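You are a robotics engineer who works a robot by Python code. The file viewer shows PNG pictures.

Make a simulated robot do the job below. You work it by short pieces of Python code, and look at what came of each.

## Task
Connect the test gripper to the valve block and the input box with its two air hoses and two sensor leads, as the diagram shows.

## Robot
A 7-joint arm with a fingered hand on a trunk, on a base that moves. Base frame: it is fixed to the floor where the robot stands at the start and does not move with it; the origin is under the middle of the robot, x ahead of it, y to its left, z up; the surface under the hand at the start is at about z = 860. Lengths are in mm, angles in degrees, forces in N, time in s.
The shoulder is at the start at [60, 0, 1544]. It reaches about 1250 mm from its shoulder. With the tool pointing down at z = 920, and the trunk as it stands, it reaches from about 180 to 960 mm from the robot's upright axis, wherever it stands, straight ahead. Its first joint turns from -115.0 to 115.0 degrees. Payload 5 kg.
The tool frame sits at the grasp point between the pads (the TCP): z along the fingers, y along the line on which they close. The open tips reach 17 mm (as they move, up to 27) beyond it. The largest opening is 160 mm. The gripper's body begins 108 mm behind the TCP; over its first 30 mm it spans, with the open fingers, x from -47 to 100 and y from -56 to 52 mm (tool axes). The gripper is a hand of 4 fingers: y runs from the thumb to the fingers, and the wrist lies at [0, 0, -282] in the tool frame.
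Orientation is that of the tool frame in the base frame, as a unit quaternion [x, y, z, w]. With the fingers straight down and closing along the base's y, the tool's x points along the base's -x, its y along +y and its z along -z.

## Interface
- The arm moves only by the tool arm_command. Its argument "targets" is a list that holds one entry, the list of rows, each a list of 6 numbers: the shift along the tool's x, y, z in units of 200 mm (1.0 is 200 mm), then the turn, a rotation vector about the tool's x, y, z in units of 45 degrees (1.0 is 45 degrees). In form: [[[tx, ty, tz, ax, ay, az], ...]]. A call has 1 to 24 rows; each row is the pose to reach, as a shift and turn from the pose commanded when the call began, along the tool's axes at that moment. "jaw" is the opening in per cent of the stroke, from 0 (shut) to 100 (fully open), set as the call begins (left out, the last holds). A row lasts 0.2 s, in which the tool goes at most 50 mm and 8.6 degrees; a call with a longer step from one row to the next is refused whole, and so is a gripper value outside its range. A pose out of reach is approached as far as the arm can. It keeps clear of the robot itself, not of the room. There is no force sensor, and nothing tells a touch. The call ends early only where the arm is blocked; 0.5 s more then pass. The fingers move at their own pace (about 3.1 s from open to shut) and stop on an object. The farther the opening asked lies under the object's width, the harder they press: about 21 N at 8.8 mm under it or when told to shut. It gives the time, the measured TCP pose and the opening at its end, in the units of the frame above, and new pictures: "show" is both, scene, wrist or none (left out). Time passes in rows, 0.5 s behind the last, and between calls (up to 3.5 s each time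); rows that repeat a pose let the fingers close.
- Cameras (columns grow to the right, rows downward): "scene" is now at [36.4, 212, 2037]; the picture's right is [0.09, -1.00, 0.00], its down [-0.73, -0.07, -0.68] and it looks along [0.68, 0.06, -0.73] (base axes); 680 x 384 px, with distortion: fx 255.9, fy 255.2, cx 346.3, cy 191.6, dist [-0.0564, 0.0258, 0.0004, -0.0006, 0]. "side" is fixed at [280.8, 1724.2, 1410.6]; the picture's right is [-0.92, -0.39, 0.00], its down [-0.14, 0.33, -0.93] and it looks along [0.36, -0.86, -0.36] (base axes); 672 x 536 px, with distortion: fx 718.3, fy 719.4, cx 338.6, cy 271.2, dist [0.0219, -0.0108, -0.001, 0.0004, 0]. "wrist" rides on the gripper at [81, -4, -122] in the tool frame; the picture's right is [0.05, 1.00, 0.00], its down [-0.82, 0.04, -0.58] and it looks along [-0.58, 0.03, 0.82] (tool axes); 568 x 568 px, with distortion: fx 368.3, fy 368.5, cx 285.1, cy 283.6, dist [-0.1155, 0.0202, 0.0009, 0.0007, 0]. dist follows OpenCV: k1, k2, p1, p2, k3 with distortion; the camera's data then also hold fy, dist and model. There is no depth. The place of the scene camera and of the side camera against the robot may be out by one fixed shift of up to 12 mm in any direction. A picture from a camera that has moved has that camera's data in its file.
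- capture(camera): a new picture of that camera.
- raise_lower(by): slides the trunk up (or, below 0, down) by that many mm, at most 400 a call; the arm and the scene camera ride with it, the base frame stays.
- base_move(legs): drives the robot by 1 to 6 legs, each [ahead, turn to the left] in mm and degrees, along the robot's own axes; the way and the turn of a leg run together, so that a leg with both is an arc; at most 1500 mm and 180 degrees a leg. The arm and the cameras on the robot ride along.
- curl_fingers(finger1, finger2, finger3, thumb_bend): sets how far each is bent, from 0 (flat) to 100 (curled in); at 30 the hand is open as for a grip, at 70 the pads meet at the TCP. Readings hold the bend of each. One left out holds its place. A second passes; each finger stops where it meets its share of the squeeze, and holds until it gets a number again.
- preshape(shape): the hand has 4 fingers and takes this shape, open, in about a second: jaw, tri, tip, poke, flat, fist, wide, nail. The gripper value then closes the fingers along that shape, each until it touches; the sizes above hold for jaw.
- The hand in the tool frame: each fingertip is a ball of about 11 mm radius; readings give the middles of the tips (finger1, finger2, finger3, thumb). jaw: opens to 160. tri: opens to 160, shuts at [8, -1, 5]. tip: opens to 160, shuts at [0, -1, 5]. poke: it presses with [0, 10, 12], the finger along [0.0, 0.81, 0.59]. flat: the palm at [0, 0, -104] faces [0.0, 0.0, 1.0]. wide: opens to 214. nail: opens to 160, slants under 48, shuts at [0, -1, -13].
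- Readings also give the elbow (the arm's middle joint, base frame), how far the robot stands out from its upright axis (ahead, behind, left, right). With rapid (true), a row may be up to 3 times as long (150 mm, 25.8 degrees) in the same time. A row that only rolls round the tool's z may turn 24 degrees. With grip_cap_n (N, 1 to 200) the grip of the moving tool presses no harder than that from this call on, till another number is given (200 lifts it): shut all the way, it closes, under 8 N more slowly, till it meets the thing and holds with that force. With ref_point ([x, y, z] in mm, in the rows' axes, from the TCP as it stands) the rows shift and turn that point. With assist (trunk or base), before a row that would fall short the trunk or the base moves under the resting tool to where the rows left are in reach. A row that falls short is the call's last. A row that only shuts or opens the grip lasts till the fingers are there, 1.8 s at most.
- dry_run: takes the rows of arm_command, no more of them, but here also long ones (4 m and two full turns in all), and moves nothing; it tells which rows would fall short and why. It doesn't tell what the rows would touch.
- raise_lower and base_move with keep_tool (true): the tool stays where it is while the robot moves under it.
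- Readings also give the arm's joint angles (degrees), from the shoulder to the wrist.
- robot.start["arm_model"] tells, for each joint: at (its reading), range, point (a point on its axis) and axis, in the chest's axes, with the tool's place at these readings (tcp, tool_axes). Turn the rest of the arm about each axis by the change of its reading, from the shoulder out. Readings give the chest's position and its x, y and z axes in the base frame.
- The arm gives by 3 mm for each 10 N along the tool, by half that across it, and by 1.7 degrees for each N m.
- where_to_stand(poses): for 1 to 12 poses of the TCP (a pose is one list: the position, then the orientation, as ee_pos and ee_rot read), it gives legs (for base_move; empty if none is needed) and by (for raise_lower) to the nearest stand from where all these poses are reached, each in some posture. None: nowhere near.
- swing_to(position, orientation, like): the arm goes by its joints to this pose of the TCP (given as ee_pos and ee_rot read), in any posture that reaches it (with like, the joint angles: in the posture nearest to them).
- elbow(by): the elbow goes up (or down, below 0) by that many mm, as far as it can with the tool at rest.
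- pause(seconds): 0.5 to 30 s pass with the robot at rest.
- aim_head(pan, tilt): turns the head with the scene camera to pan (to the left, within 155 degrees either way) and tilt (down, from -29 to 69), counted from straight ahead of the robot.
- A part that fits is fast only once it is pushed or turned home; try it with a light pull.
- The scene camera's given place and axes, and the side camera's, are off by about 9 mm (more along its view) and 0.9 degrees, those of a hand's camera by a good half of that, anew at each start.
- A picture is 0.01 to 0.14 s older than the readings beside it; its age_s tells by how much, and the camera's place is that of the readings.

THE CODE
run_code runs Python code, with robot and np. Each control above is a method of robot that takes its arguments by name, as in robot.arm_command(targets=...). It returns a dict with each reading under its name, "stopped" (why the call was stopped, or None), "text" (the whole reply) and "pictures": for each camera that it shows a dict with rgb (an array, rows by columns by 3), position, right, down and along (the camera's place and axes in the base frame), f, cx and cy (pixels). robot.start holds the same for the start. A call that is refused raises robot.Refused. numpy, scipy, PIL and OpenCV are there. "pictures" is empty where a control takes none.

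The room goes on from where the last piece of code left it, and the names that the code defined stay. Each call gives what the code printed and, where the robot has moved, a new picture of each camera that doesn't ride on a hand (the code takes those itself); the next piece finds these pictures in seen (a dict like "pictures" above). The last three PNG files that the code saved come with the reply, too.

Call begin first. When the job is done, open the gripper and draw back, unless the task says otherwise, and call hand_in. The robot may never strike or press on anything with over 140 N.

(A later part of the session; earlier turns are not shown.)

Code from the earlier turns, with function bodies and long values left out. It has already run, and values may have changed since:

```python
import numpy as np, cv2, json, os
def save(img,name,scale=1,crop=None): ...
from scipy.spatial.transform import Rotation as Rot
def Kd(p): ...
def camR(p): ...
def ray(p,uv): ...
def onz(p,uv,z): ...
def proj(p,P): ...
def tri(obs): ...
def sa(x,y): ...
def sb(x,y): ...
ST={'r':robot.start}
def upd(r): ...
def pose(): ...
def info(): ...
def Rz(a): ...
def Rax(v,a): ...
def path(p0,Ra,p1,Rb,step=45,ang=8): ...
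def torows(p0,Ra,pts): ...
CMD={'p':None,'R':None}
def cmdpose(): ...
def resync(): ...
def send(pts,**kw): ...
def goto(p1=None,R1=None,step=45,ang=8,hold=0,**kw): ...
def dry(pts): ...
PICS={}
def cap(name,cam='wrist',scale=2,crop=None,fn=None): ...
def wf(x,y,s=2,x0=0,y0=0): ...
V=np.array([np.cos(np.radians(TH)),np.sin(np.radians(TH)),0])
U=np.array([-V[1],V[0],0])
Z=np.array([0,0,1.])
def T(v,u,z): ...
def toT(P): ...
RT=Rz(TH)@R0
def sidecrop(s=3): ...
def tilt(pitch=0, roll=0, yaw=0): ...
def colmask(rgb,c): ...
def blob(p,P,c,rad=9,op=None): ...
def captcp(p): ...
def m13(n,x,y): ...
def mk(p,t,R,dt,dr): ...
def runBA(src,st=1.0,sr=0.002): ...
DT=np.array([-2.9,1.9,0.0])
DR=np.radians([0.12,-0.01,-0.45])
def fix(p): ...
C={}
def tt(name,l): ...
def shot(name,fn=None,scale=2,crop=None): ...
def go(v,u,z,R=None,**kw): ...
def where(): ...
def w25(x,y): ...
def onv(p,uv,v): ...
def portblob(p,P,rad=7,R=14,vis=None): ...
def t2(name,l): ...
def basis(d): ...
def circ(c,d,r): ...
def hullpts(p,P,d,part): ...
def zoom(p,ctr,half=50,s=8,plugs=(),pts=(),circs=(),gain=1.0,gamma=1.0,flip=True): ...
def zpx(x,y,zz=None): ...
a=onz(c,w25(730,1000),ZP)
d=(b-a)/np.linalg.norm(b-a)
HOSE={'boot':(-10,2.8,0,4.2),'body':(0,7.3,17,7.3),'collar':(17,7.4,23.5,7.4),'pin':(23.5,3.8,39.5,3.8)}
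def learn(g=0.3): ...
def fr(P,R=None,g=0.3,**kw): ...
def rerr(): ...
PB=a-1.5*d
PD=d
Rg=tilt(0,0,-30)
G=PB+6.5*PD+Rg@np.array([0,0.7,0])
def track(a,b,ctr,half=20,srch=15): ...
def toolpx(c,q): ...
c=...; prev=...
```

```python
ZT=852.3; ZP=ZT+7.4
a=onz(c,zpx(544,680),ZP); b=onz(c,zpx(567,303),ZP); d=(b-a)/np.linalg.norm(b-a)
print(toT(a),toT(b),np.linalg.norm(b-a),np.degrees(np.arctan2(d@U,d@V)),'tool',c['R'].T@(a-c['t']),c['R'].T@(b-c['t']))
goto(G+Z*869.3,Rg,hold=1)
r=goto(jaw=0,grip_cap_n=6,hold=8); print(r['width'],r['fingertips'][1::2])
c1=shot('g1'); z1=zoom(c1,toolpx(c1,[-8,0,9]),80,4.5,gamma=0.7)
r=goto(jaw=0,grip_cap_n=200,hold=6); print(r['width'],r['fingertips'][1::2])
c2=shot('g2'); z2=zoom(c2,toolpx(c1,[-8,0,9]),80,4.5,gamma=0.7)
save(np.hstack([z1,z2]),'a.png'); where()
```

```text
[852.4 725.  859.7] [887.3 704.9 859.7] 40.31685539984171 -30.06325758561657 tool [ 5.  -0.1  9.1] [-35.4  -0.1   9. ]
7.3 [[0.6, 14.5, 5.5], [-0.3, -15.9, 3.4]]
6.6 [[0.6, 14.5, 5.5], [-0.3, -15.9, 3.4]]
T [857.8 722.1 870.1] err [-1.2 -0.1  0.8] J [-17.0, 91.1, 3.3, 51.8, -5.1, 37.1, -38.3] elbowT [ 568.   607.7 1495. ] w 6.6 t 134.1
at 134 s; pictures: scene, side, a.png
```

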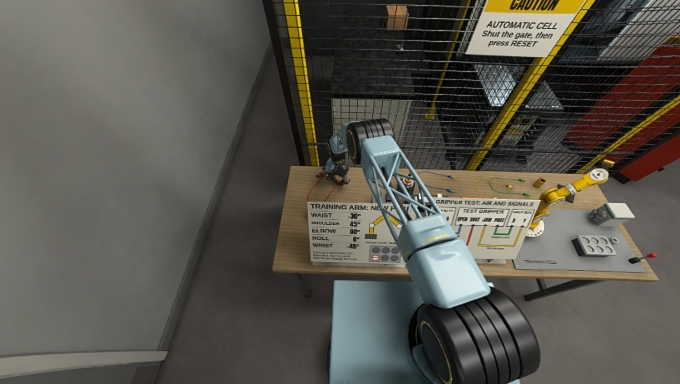

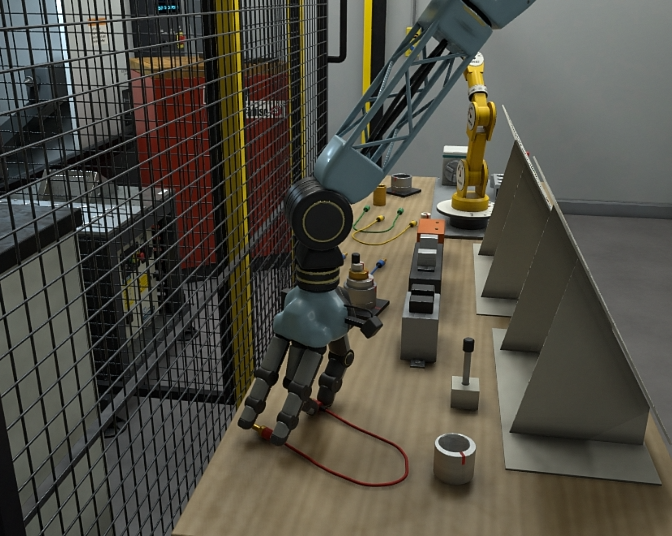

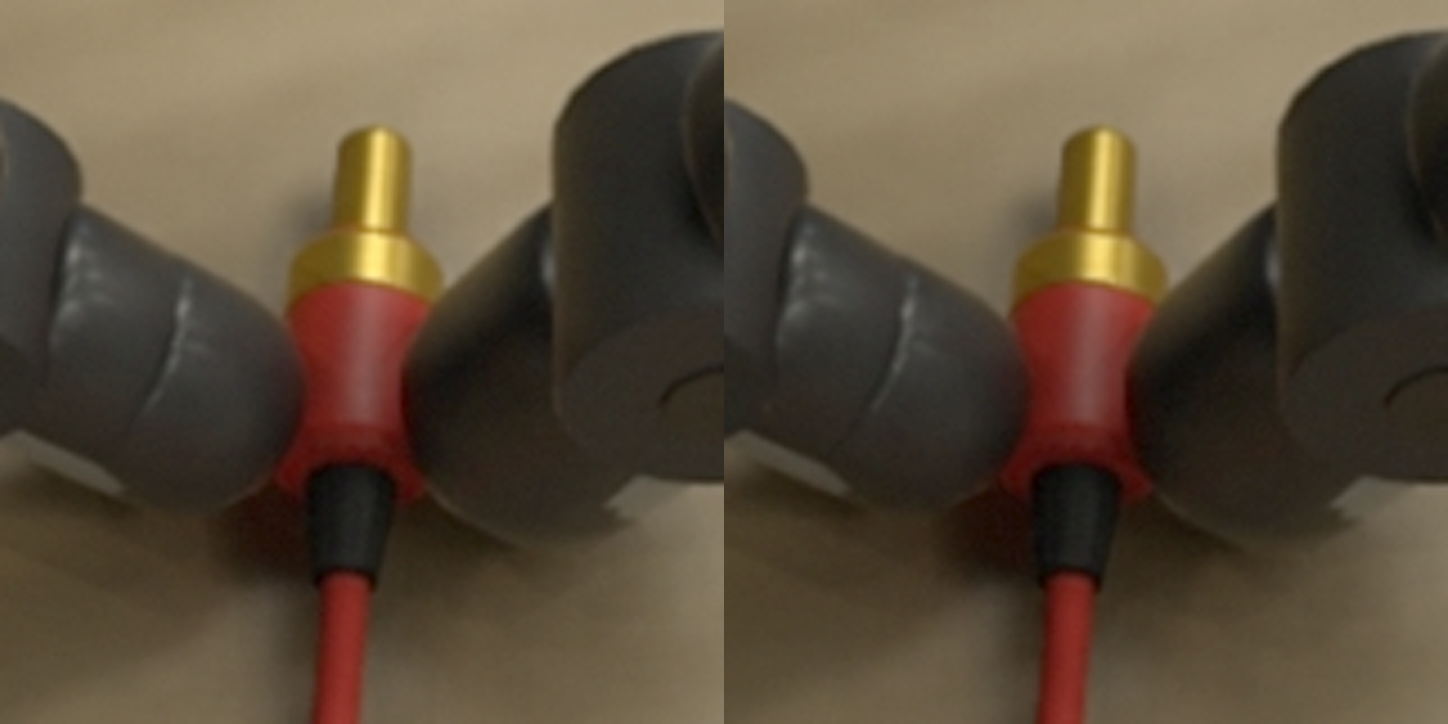

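```python
goto(G+Z*880,Rg,step=3,hold=1); c1=shot('g3'); z1=zoom(c1,toolpx(c1,[-8,0,9]),80,4.5,gamma=0.7); print(ST['r']['width'])
goto(G+Z*930,Rg,step=8,hold=1); c2=shot('g4','b.png',2); z2=zoom(c2,toolpx(c2,[-8,0,9]),80,4.5,gamma=0.7); print(ST['r']['width'],ST['r']['fingertips'])
save(np.hstack([z1,z2]),'a.png'); where()
```

```text
6.8
6.8 [[30.1, 114.0, -6.0], [0.6, 14.5, 5.5], [-30.4, 114.8, -6.5], [-0.3, -15.9, 3.4]]
T [859.1 721.6 931.5] err [ 0.1 -0.6  1.5] J [-16.7, 83.8, 3.4, 59.6, -5.3, 36.7, -38.0] elbowT [ 568.8  606.8 1558.4] w 6.8 t 137.2
at 137 s; pictures: scene, side, b.png, a.png
```

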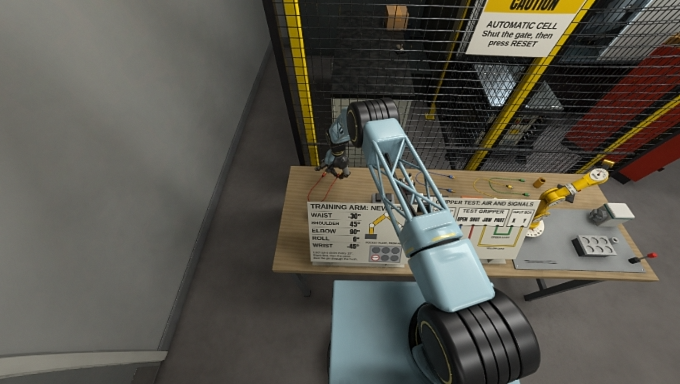

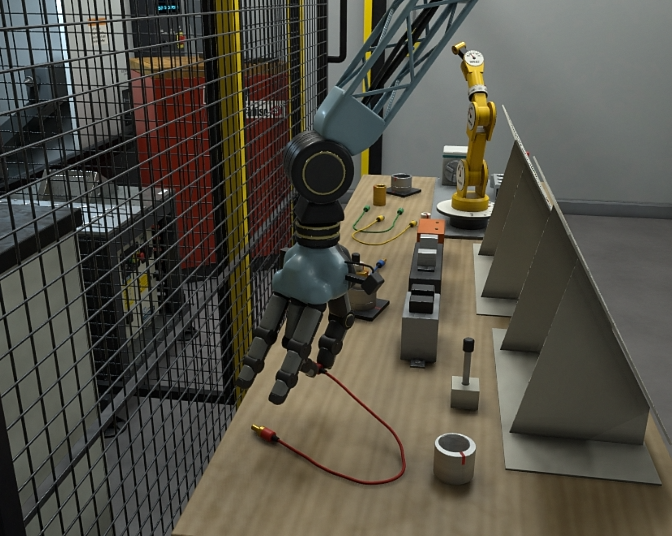

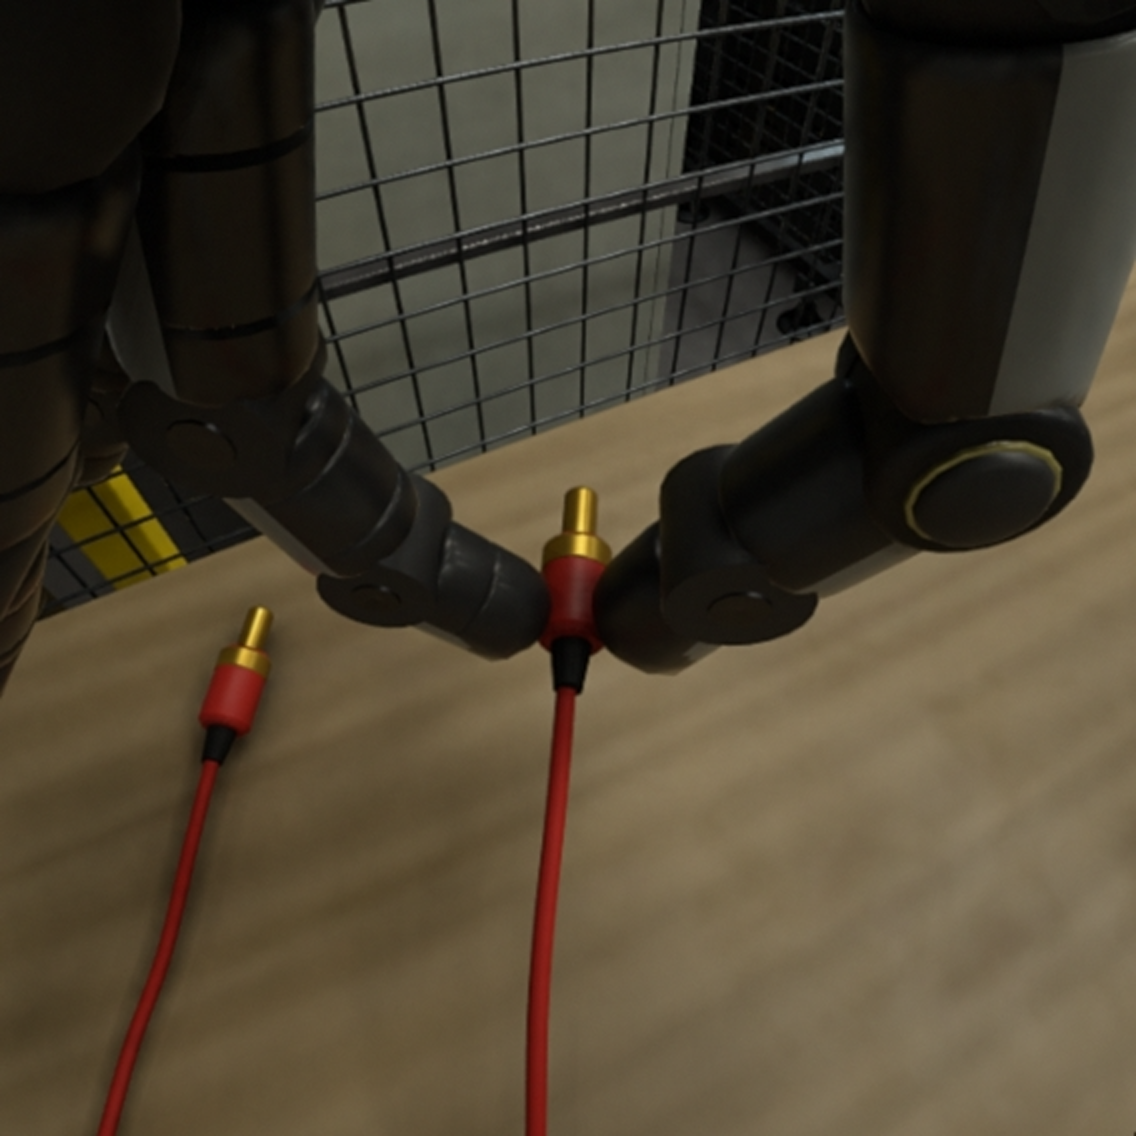

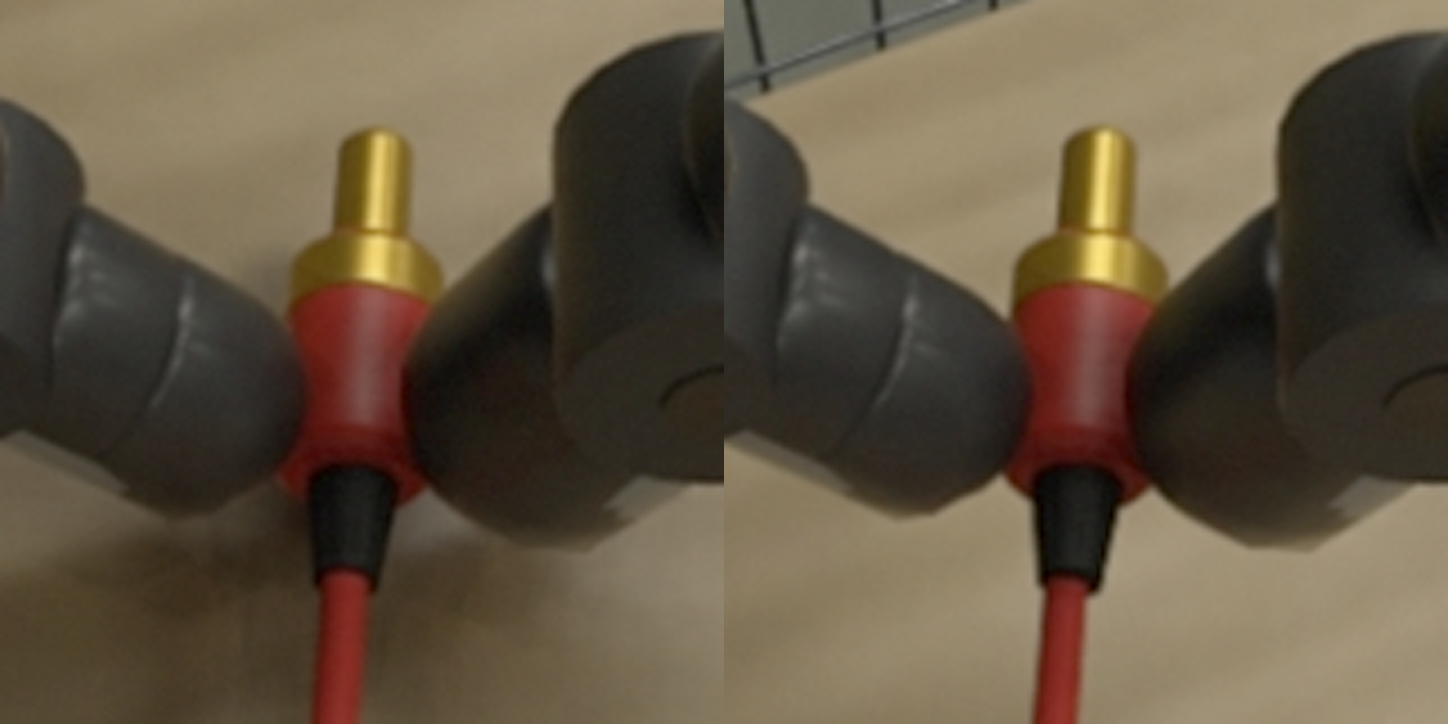

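```python
goto(G+Z*900,Rg,step=8,hold=1)
r=upd(robot.curl_fingers(finger1=0,finger3=0)); print(r['width'],r['fingertips'],r['bend'])
r=upd(robot.pause(seconds=1)); print(r['width'],r['fingertips'],r['bend'])
c3=shot('g5'); print(track(c2['rgb'],c3['rgb'],toolpx(c2,[-3,0,6]),20,8))
fr(T(860,700,960),tilt(0,0,-25),step=12)
fr(T(860,600,985),tilt(0,0,-10),step=12); where()
c4=shot('g6','b.png',2); print(track(c2['rgb'],c4['rgb'],toolpx(c2,[-3,0,6]),20,8))
```

```text
119.3 [[30.1, 114.0, -6.0], [0.6, 14.5, 5.5], [-30.4, 114.8, -6.5], [-0.3, -15.9, 3.4]] [9.0, 68.0, 9.0, 69.0]
119.3 [[30.1, 114.0, -6.0], [0.6, 14.5, 5.5], [-30.4, 114.8, -6.5], [-0.3, -15.9, 3.4]] [9.0, 68.0, 9.0, 69.0]
[-0.18, -0.1, 0.99]
T [860.5 600.6 983.5] err [ 0.4  0.4 -1. ] J [-5.9, 75.6, 7.1, 71.7, -12.3, 33.4, -61.5] elbowT [ 581.   517.2 1626.8] w 119.3 t 144.3
[-0.27, -0.14, 0.95]
at 144 s; pictures: scene, side, b.png
```

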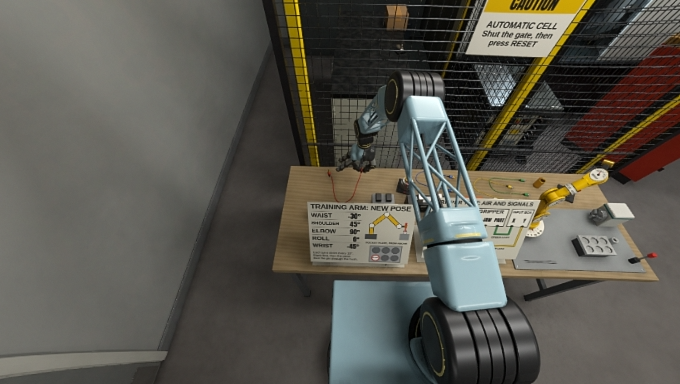

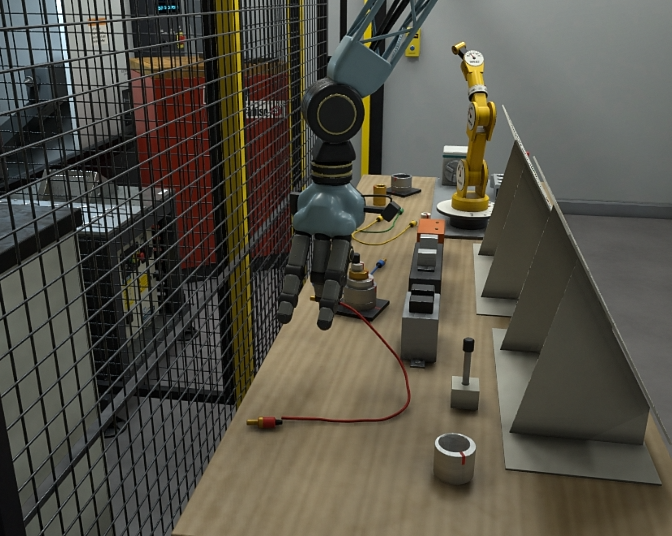

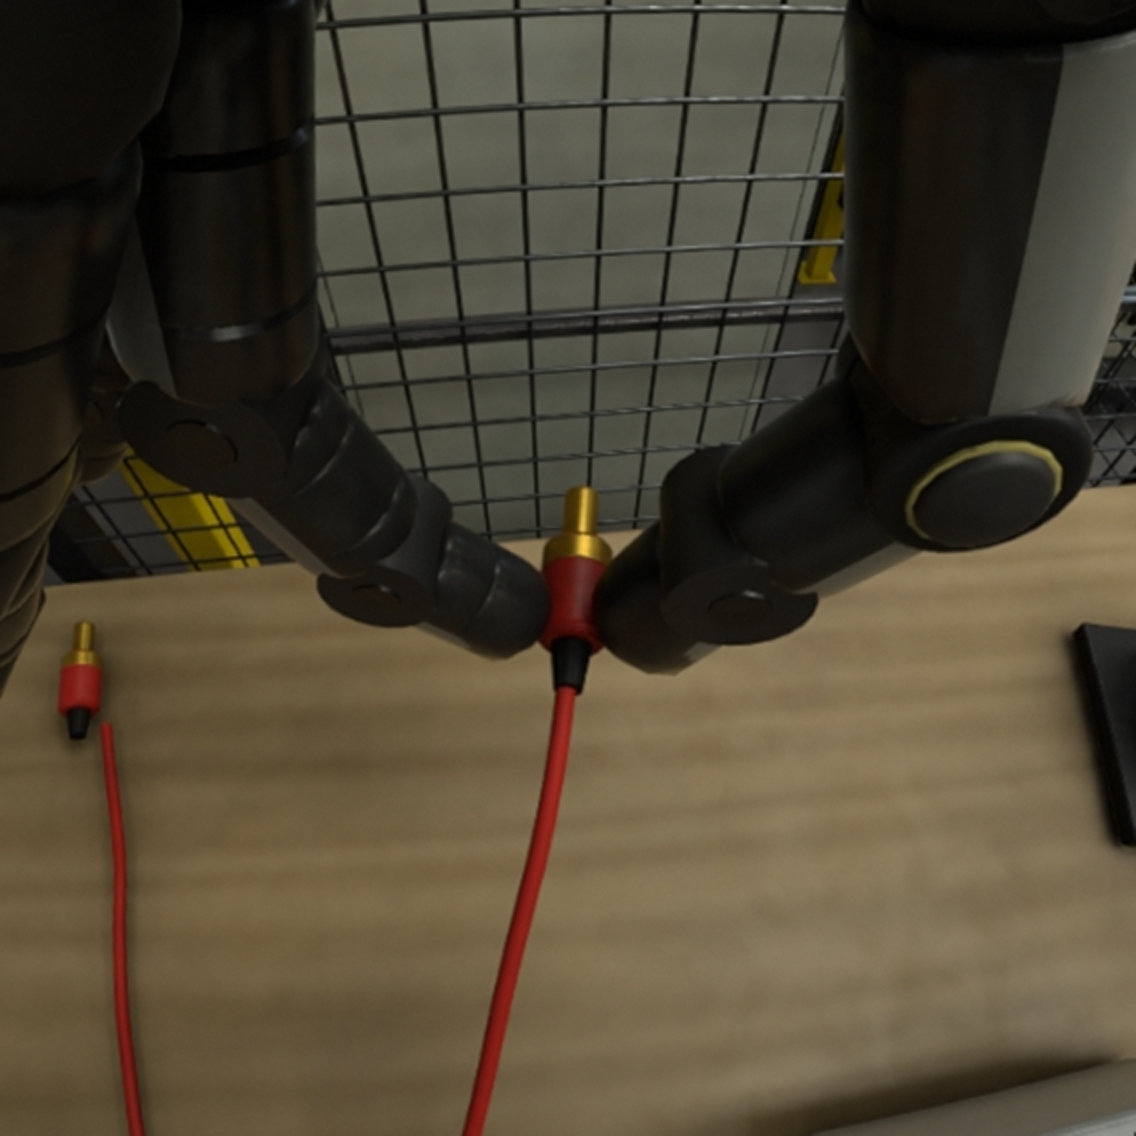

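```python
z1=zoom(c4,wf(90,700),45,8)
r=upd(robot.pause(seconds=3)); print(r['width'],r['fingertips'],r['bend'])
c5=shot('g7'); z2=zoom(c5,wf(90,700),45,8)
save(np.hstack([z1,z2]),'a.png')
p=cap('s',cam='side',scale=6,crop=(230,380,430,450),fn='b.png')
print(toT(onz(c5,wf(77,738),ZP)),toT(onz(c5,wf(107,724),ZP)),toT(onz(c5,wf(85,622),ZP)))
```

```text
119.3 [[30.1, 114.0, -6.0], [0.6, 14.5, 5.5], [-30.4, 114.8, -6.5], [-0.3, -15.9, 3.4]] [9.0, 68.0, 9.0, 69.0]
[898.  777.8 859.7] [902.7 767.2 859.7] [949.1 787.1 859.7]
at 148 s; pictures: scene, side, a.png, b.png
```

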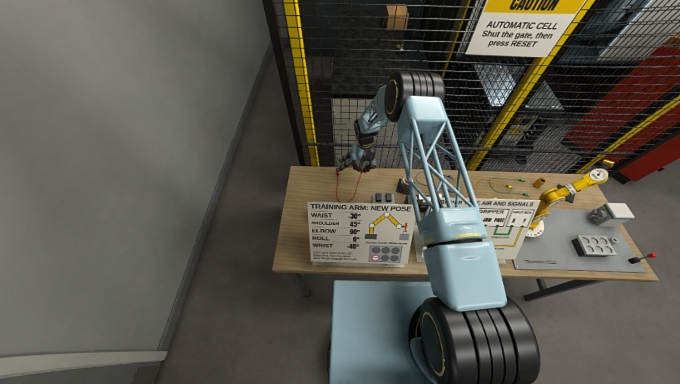

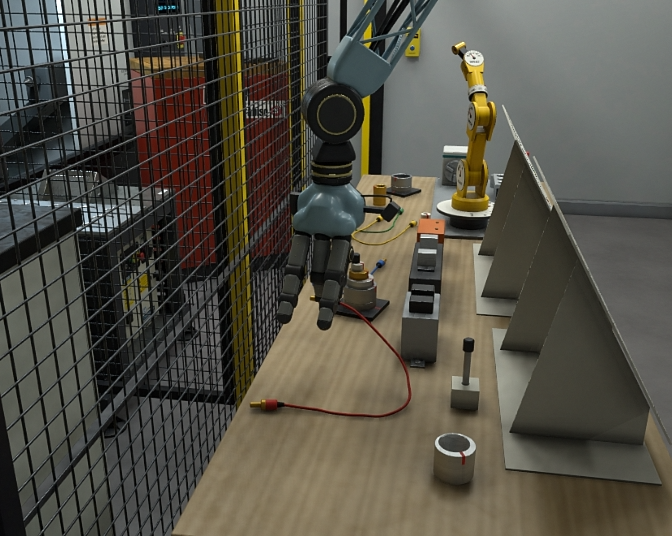

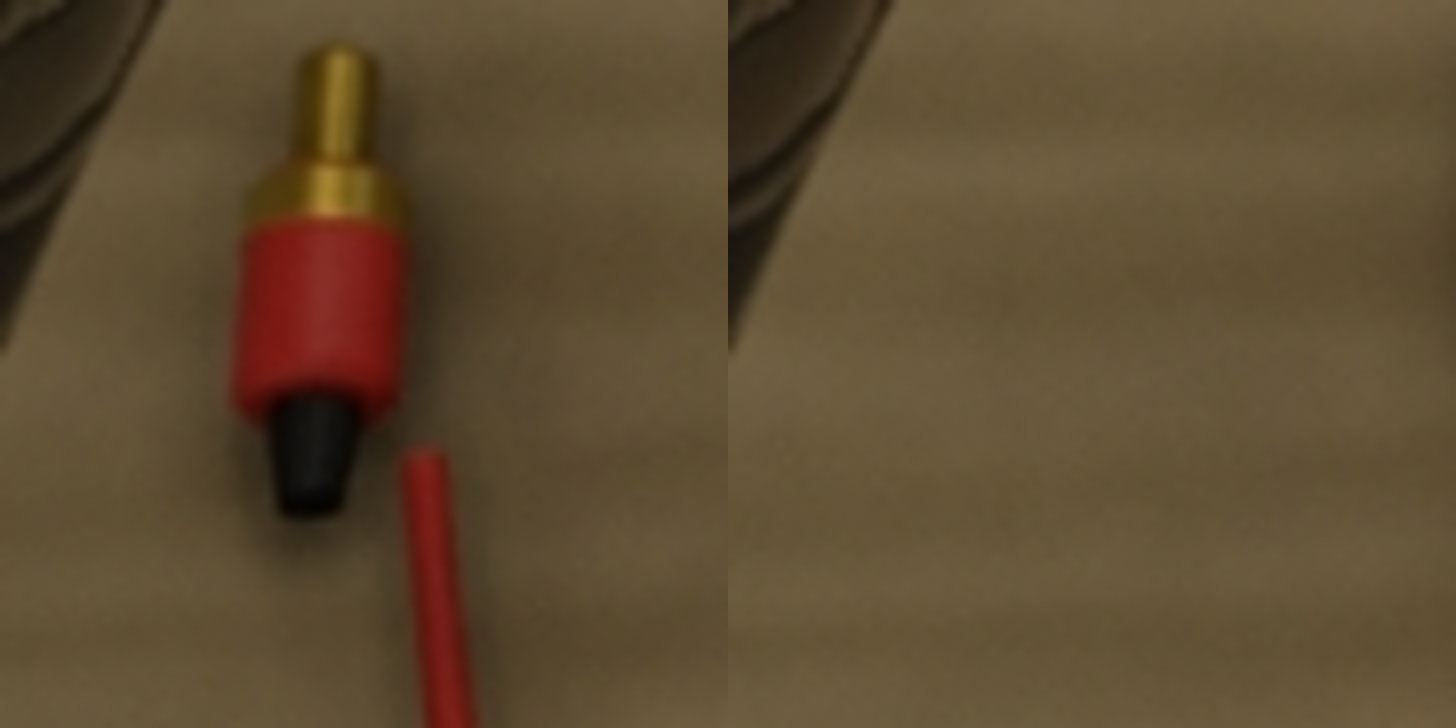

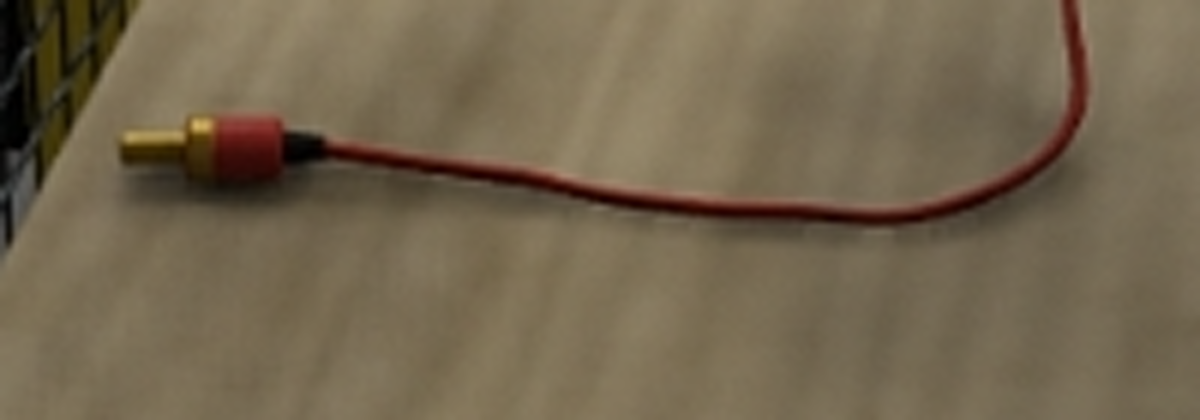

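```python
fr(T(840,500,995),RT,step=8); upd(robot.pause(seconds=3)); where()
c4=shot('g8','b.png',2); print(track(c2['rgb'],c4['rgb'],toolpx(c2,[-3,0,6]),20,8))
p=cap('s',cam='side',scale=3.5,crop=(230,220,530,480),fn='a.png')
```

```text
T [837.8 500.2 994.8] err [-1.5  0.2 -0.1] J [3.1, 72.4, 9.2, 79.3, -17.6, 29.8, -74.2] elbowT [ 581.1  438.4 1657.5] w 119.3 t 154.3
[-0.35, -0.12, 0.92]
at 154 s; pictures: scene, side, b.png, a.png
```

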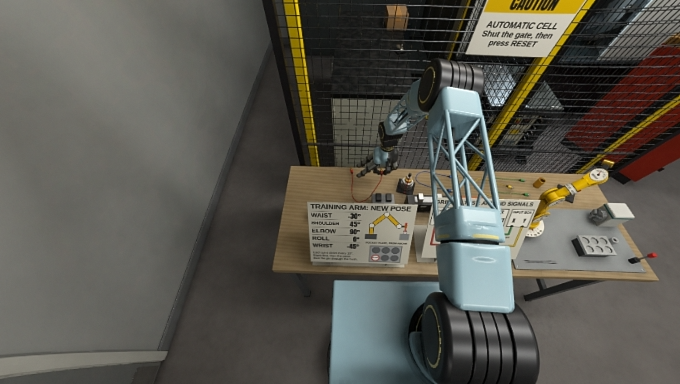

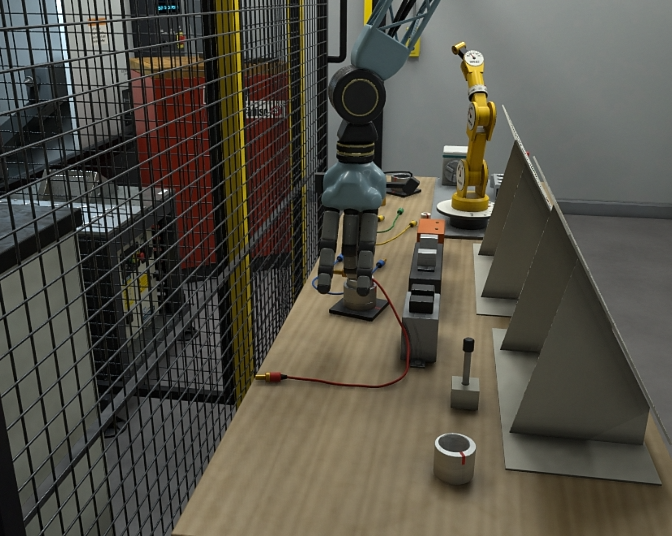

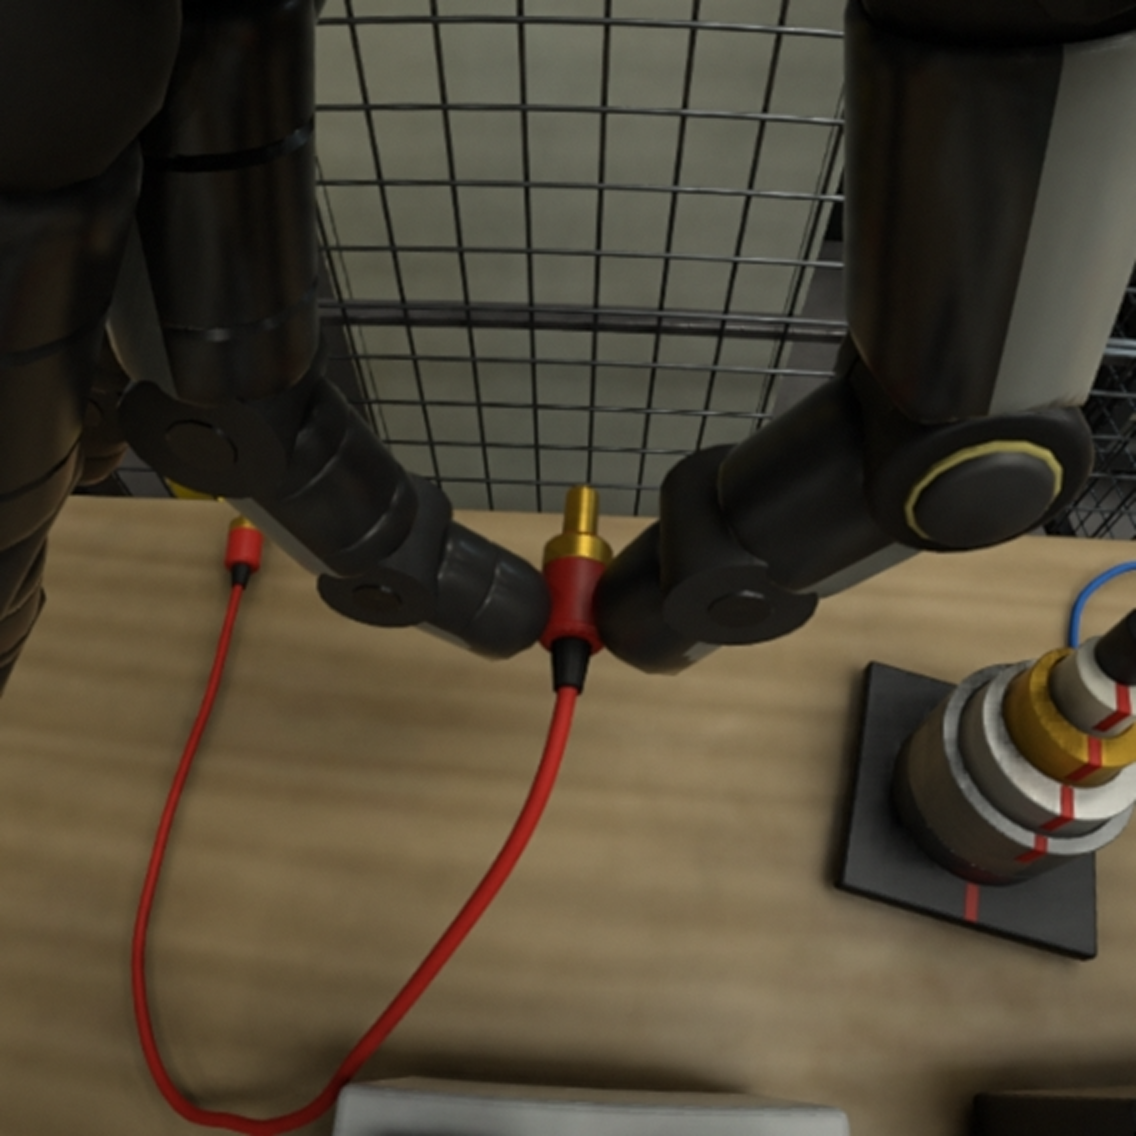

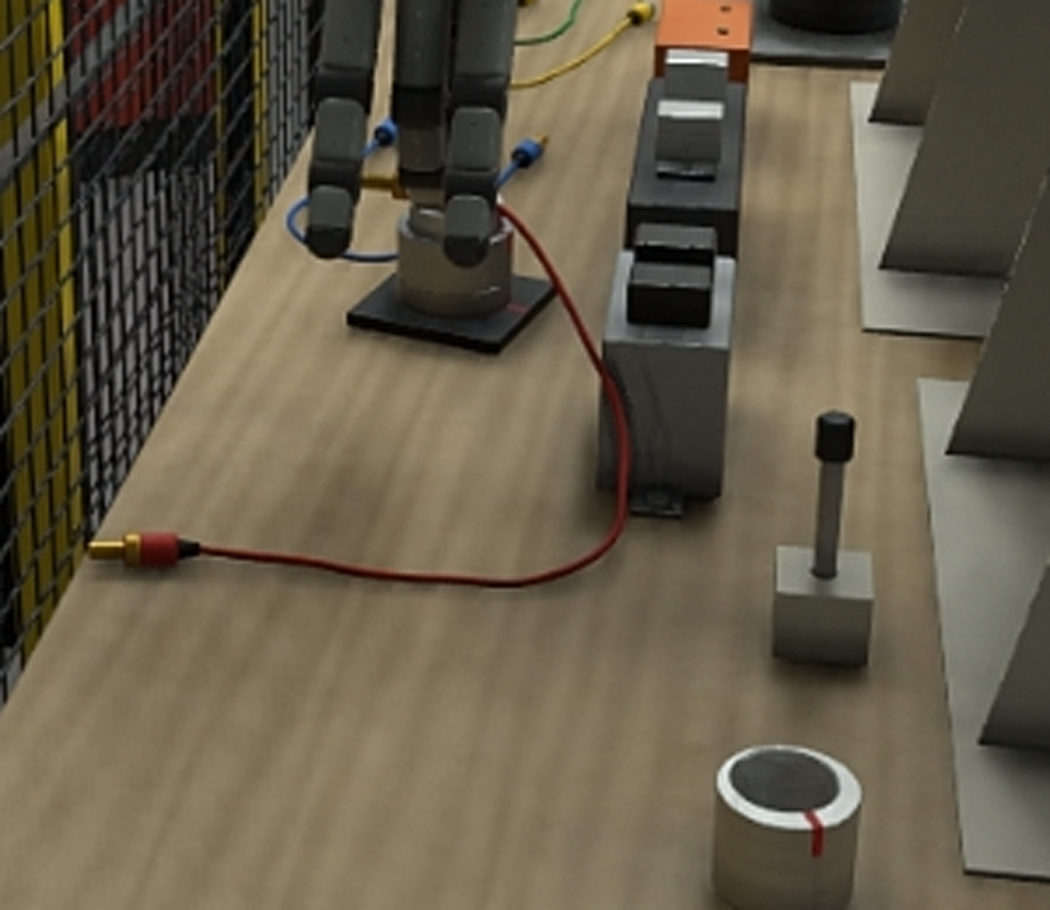

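```python
def toolcam():
    p=dict(PICS['g8']); return mk(p,np.zeros(3),np.eye(3),DT,DR)
TC=toolcam()
def tc(c): q=dict(TC); q['rgb']=c['rgb']; return q
sc=seen['scene']
print('sign1 top r',toT(tri([(C['v7'],m13('v7',1324,904)),(sc,(415,204.5))])[0]),'sign2 top l',toT(tri([(C['v7'],m13('v7',1250,899)),(sc,(437,197.5))])[0]))
hb=np.array([5,-0.3,9.3]); hd=np.array([-1,0,0.])
q=tc(C['g8'])
save(np.hstack([zoom(q,proj(q,hb+hd*15)[0],55,7,gamma=.7),zoom(q,proj(q,hb+hd*15)[0],55,7,plugs=[(hb,hd,HOSE)],gamma=.7)]),'a.png')
fr(T(780,500,1020),RT,step=8)
fr(T(720,500,1020),RT,step=8); upd(robot.pause(seconds=2)); where()
c4=shot('g9','b.png',2); print(track(c2['rgb'],c4['rgb'],toolpx(c2,[-3,0,6]),20,8))
p=cap('s',cam='side',scale=3.5,crop=(260,220,560,480),fn='c.png')
```

```text
sign1 top r [ 532.2  403.  1162.2] sign2 top l [ 556.  330. 1180.]
T [ 719.7  500.9 1020.8] err [-0.1  0.7  0.6] J [1.3, 63.1, 6.0, 101.5, -18.9, 16.4, -69.7] elbowT [ 556.8  453.8 1732.9] w 115.8 t 160.8
[1.4, 8.0, 0.54]
at 161 s; pictures: scene, side, a.png, b.png, c.png
```

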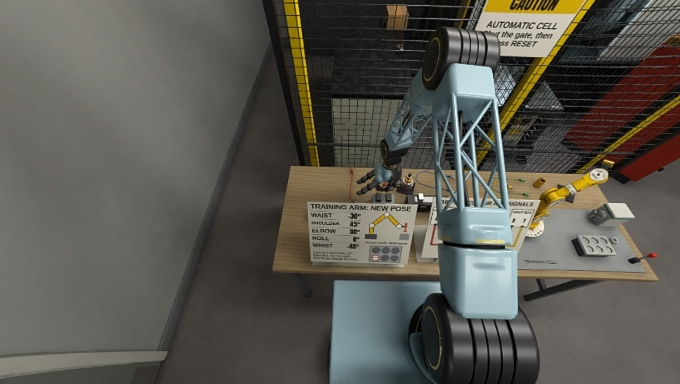

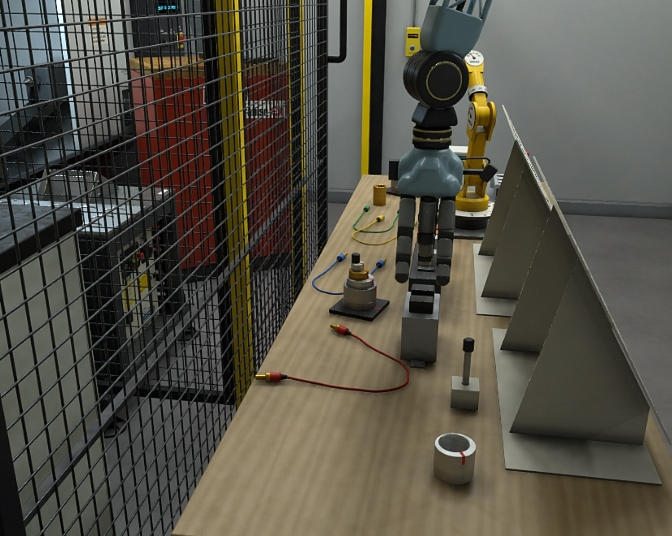

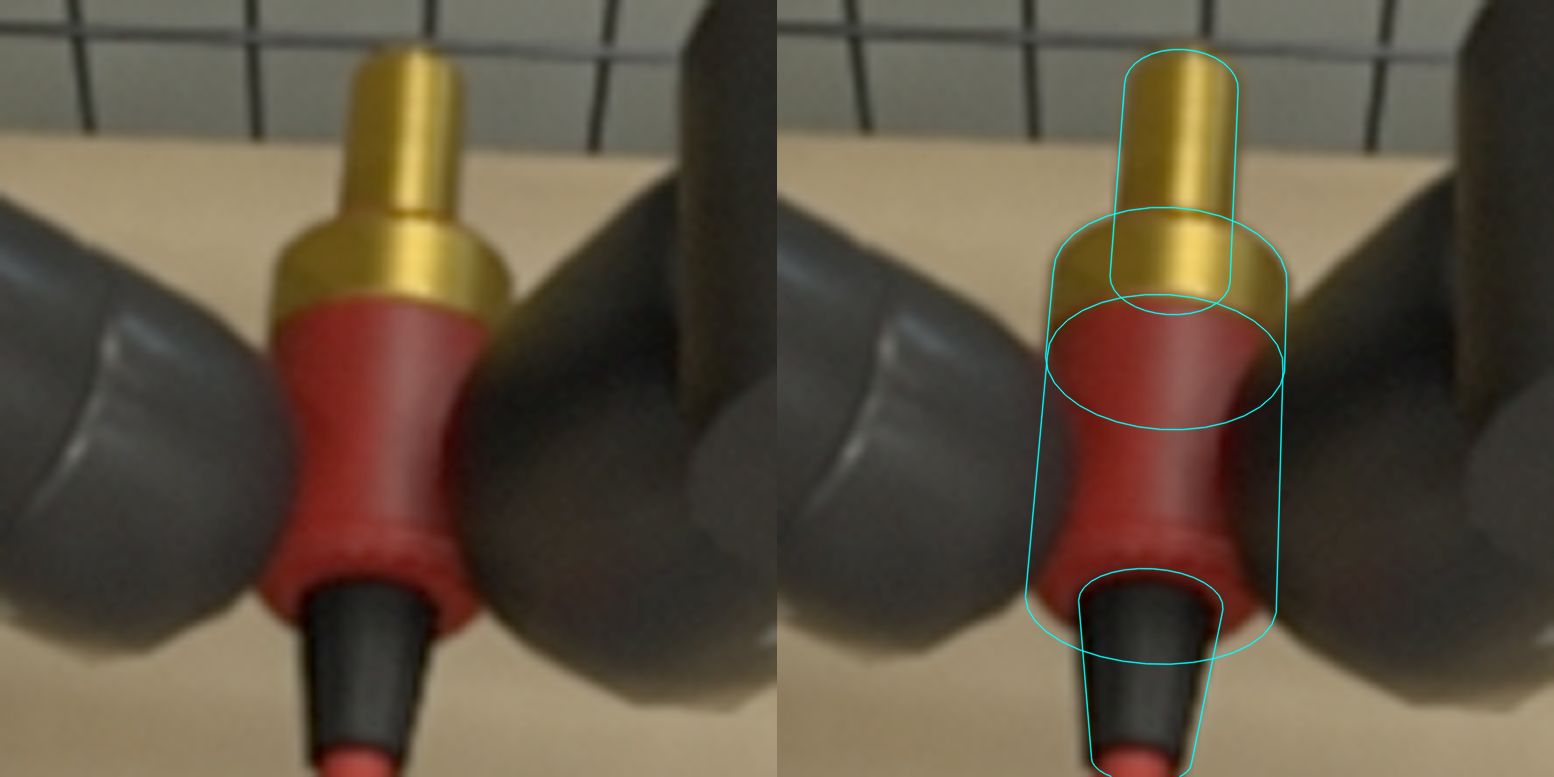

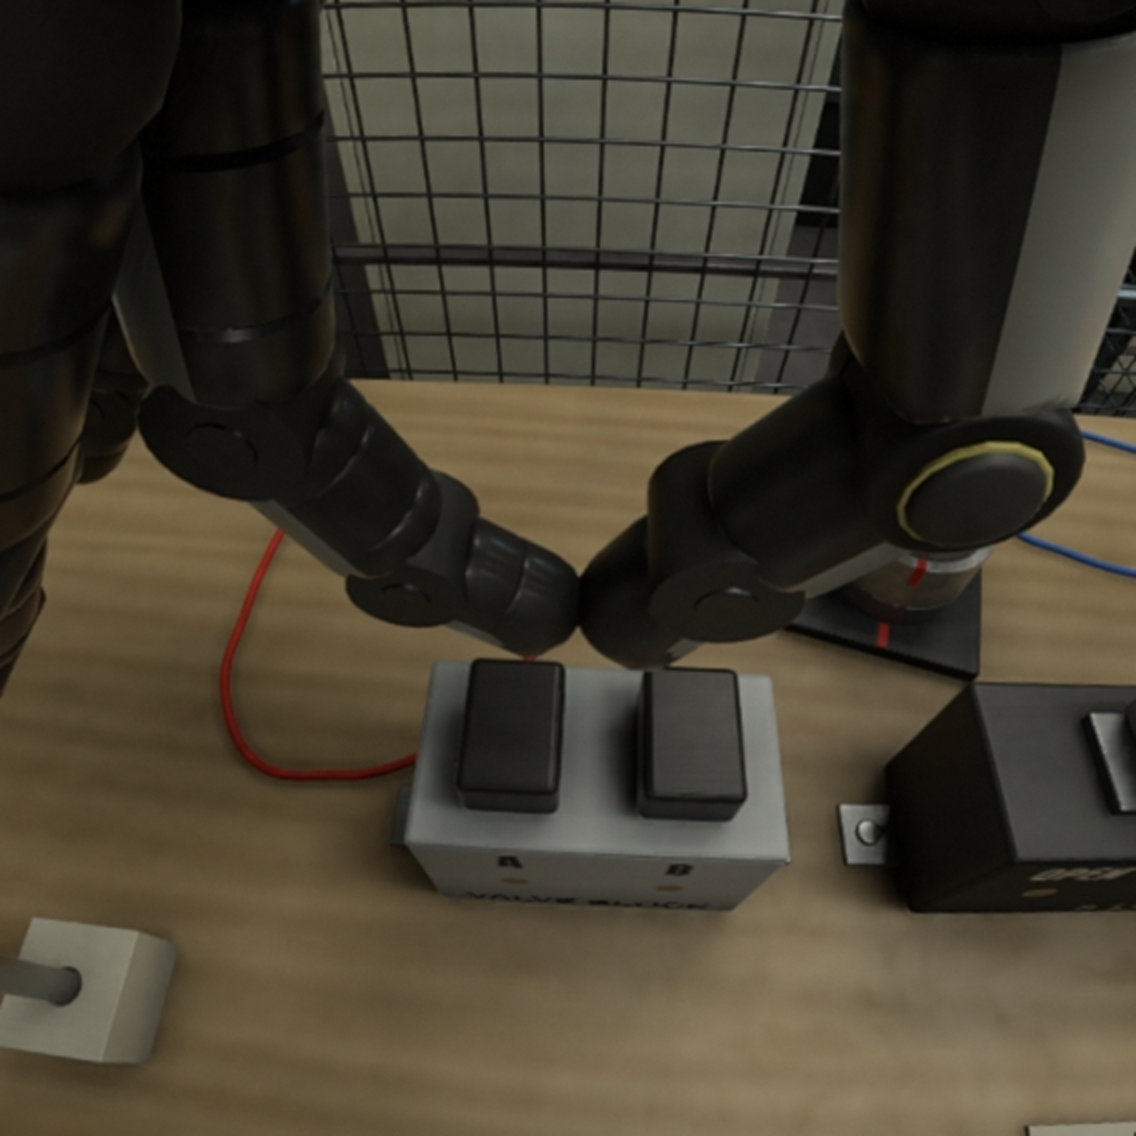

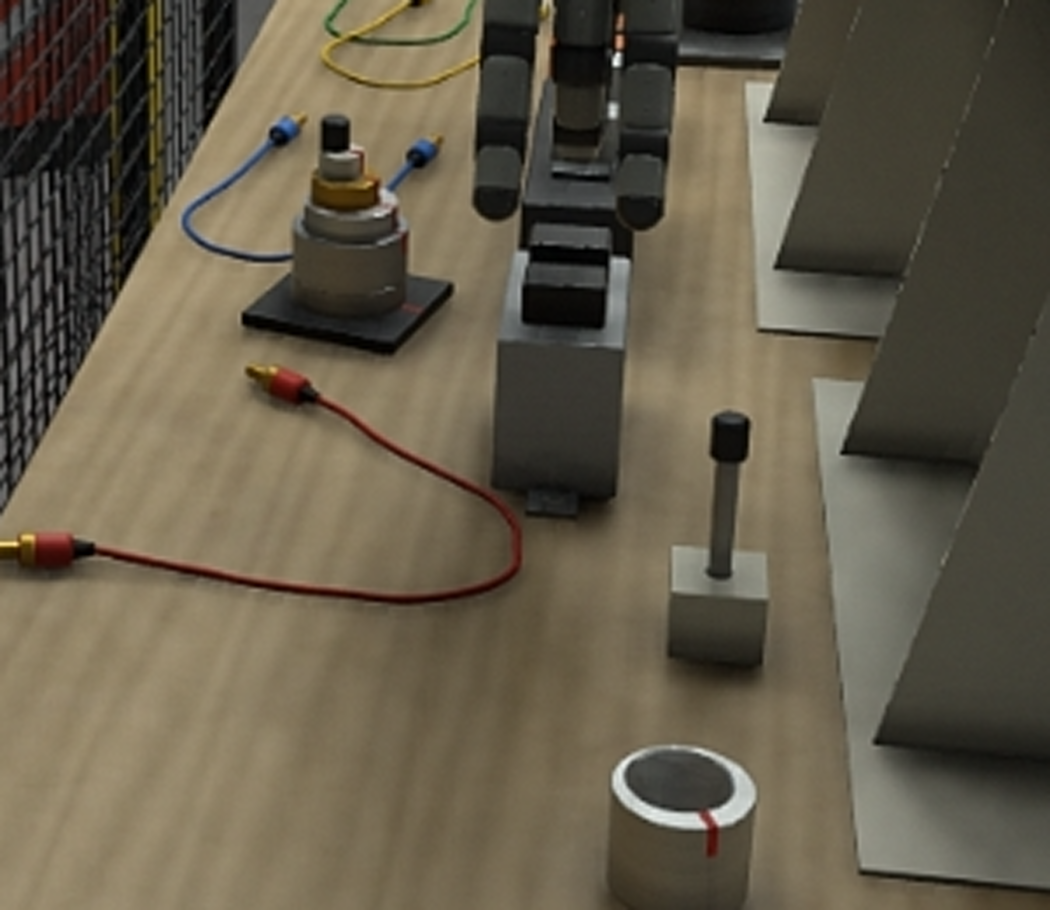

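```python
upd(robot.preshape(shape='wide')); 
fr(T(745,440,1080),RT,hold=6)
vs=[('w0',T(745,400,1080),tilt(0,0)),('w1',T(745,400,1090),tilt(0,30)),('w2',T(745,340,1090),tilt(0,-30)),('w3',T(745,380,1080),tilt(22,0)),('w4',T(790,380,1080),tilt(-12,0)),('w5',T(790,420,1080),tilt(0,0,-60))]
for n,P,R in vs:
    fr(P,R,step=30,ang=6); shot(n); print(n,toT(pose()[0]-P),rerr())
fr(T(800,500,1080),RT)
save(np.vstack([np.hstack([PICS['w%d'%i]['rgb'][::-1,::-1] for i in range(k,k+3)]) for k in (0,3)]),'a.png',1)
```

```text
w0 [ 1.6 -0.   0.8] [0.0, -0.0, 0.01]
w1 [-0.7 -0.8 -0.3] [-0.05, 0.19, 0.07]
w2 [-2.5  1.4  0.2] [0.23, -0.16, -0.03]
w3 [0.  1.5 0.7] [-0.09, -0.02, -0.11]
w4 [ 0.3 -0.5 -1. ] [-0.14, -0.08, -0.11]
w5 [-0.   0.4 -0.9] [-0.26, 0.19, -0.04]
at 178 s; pictures: scene, side, a.png
```

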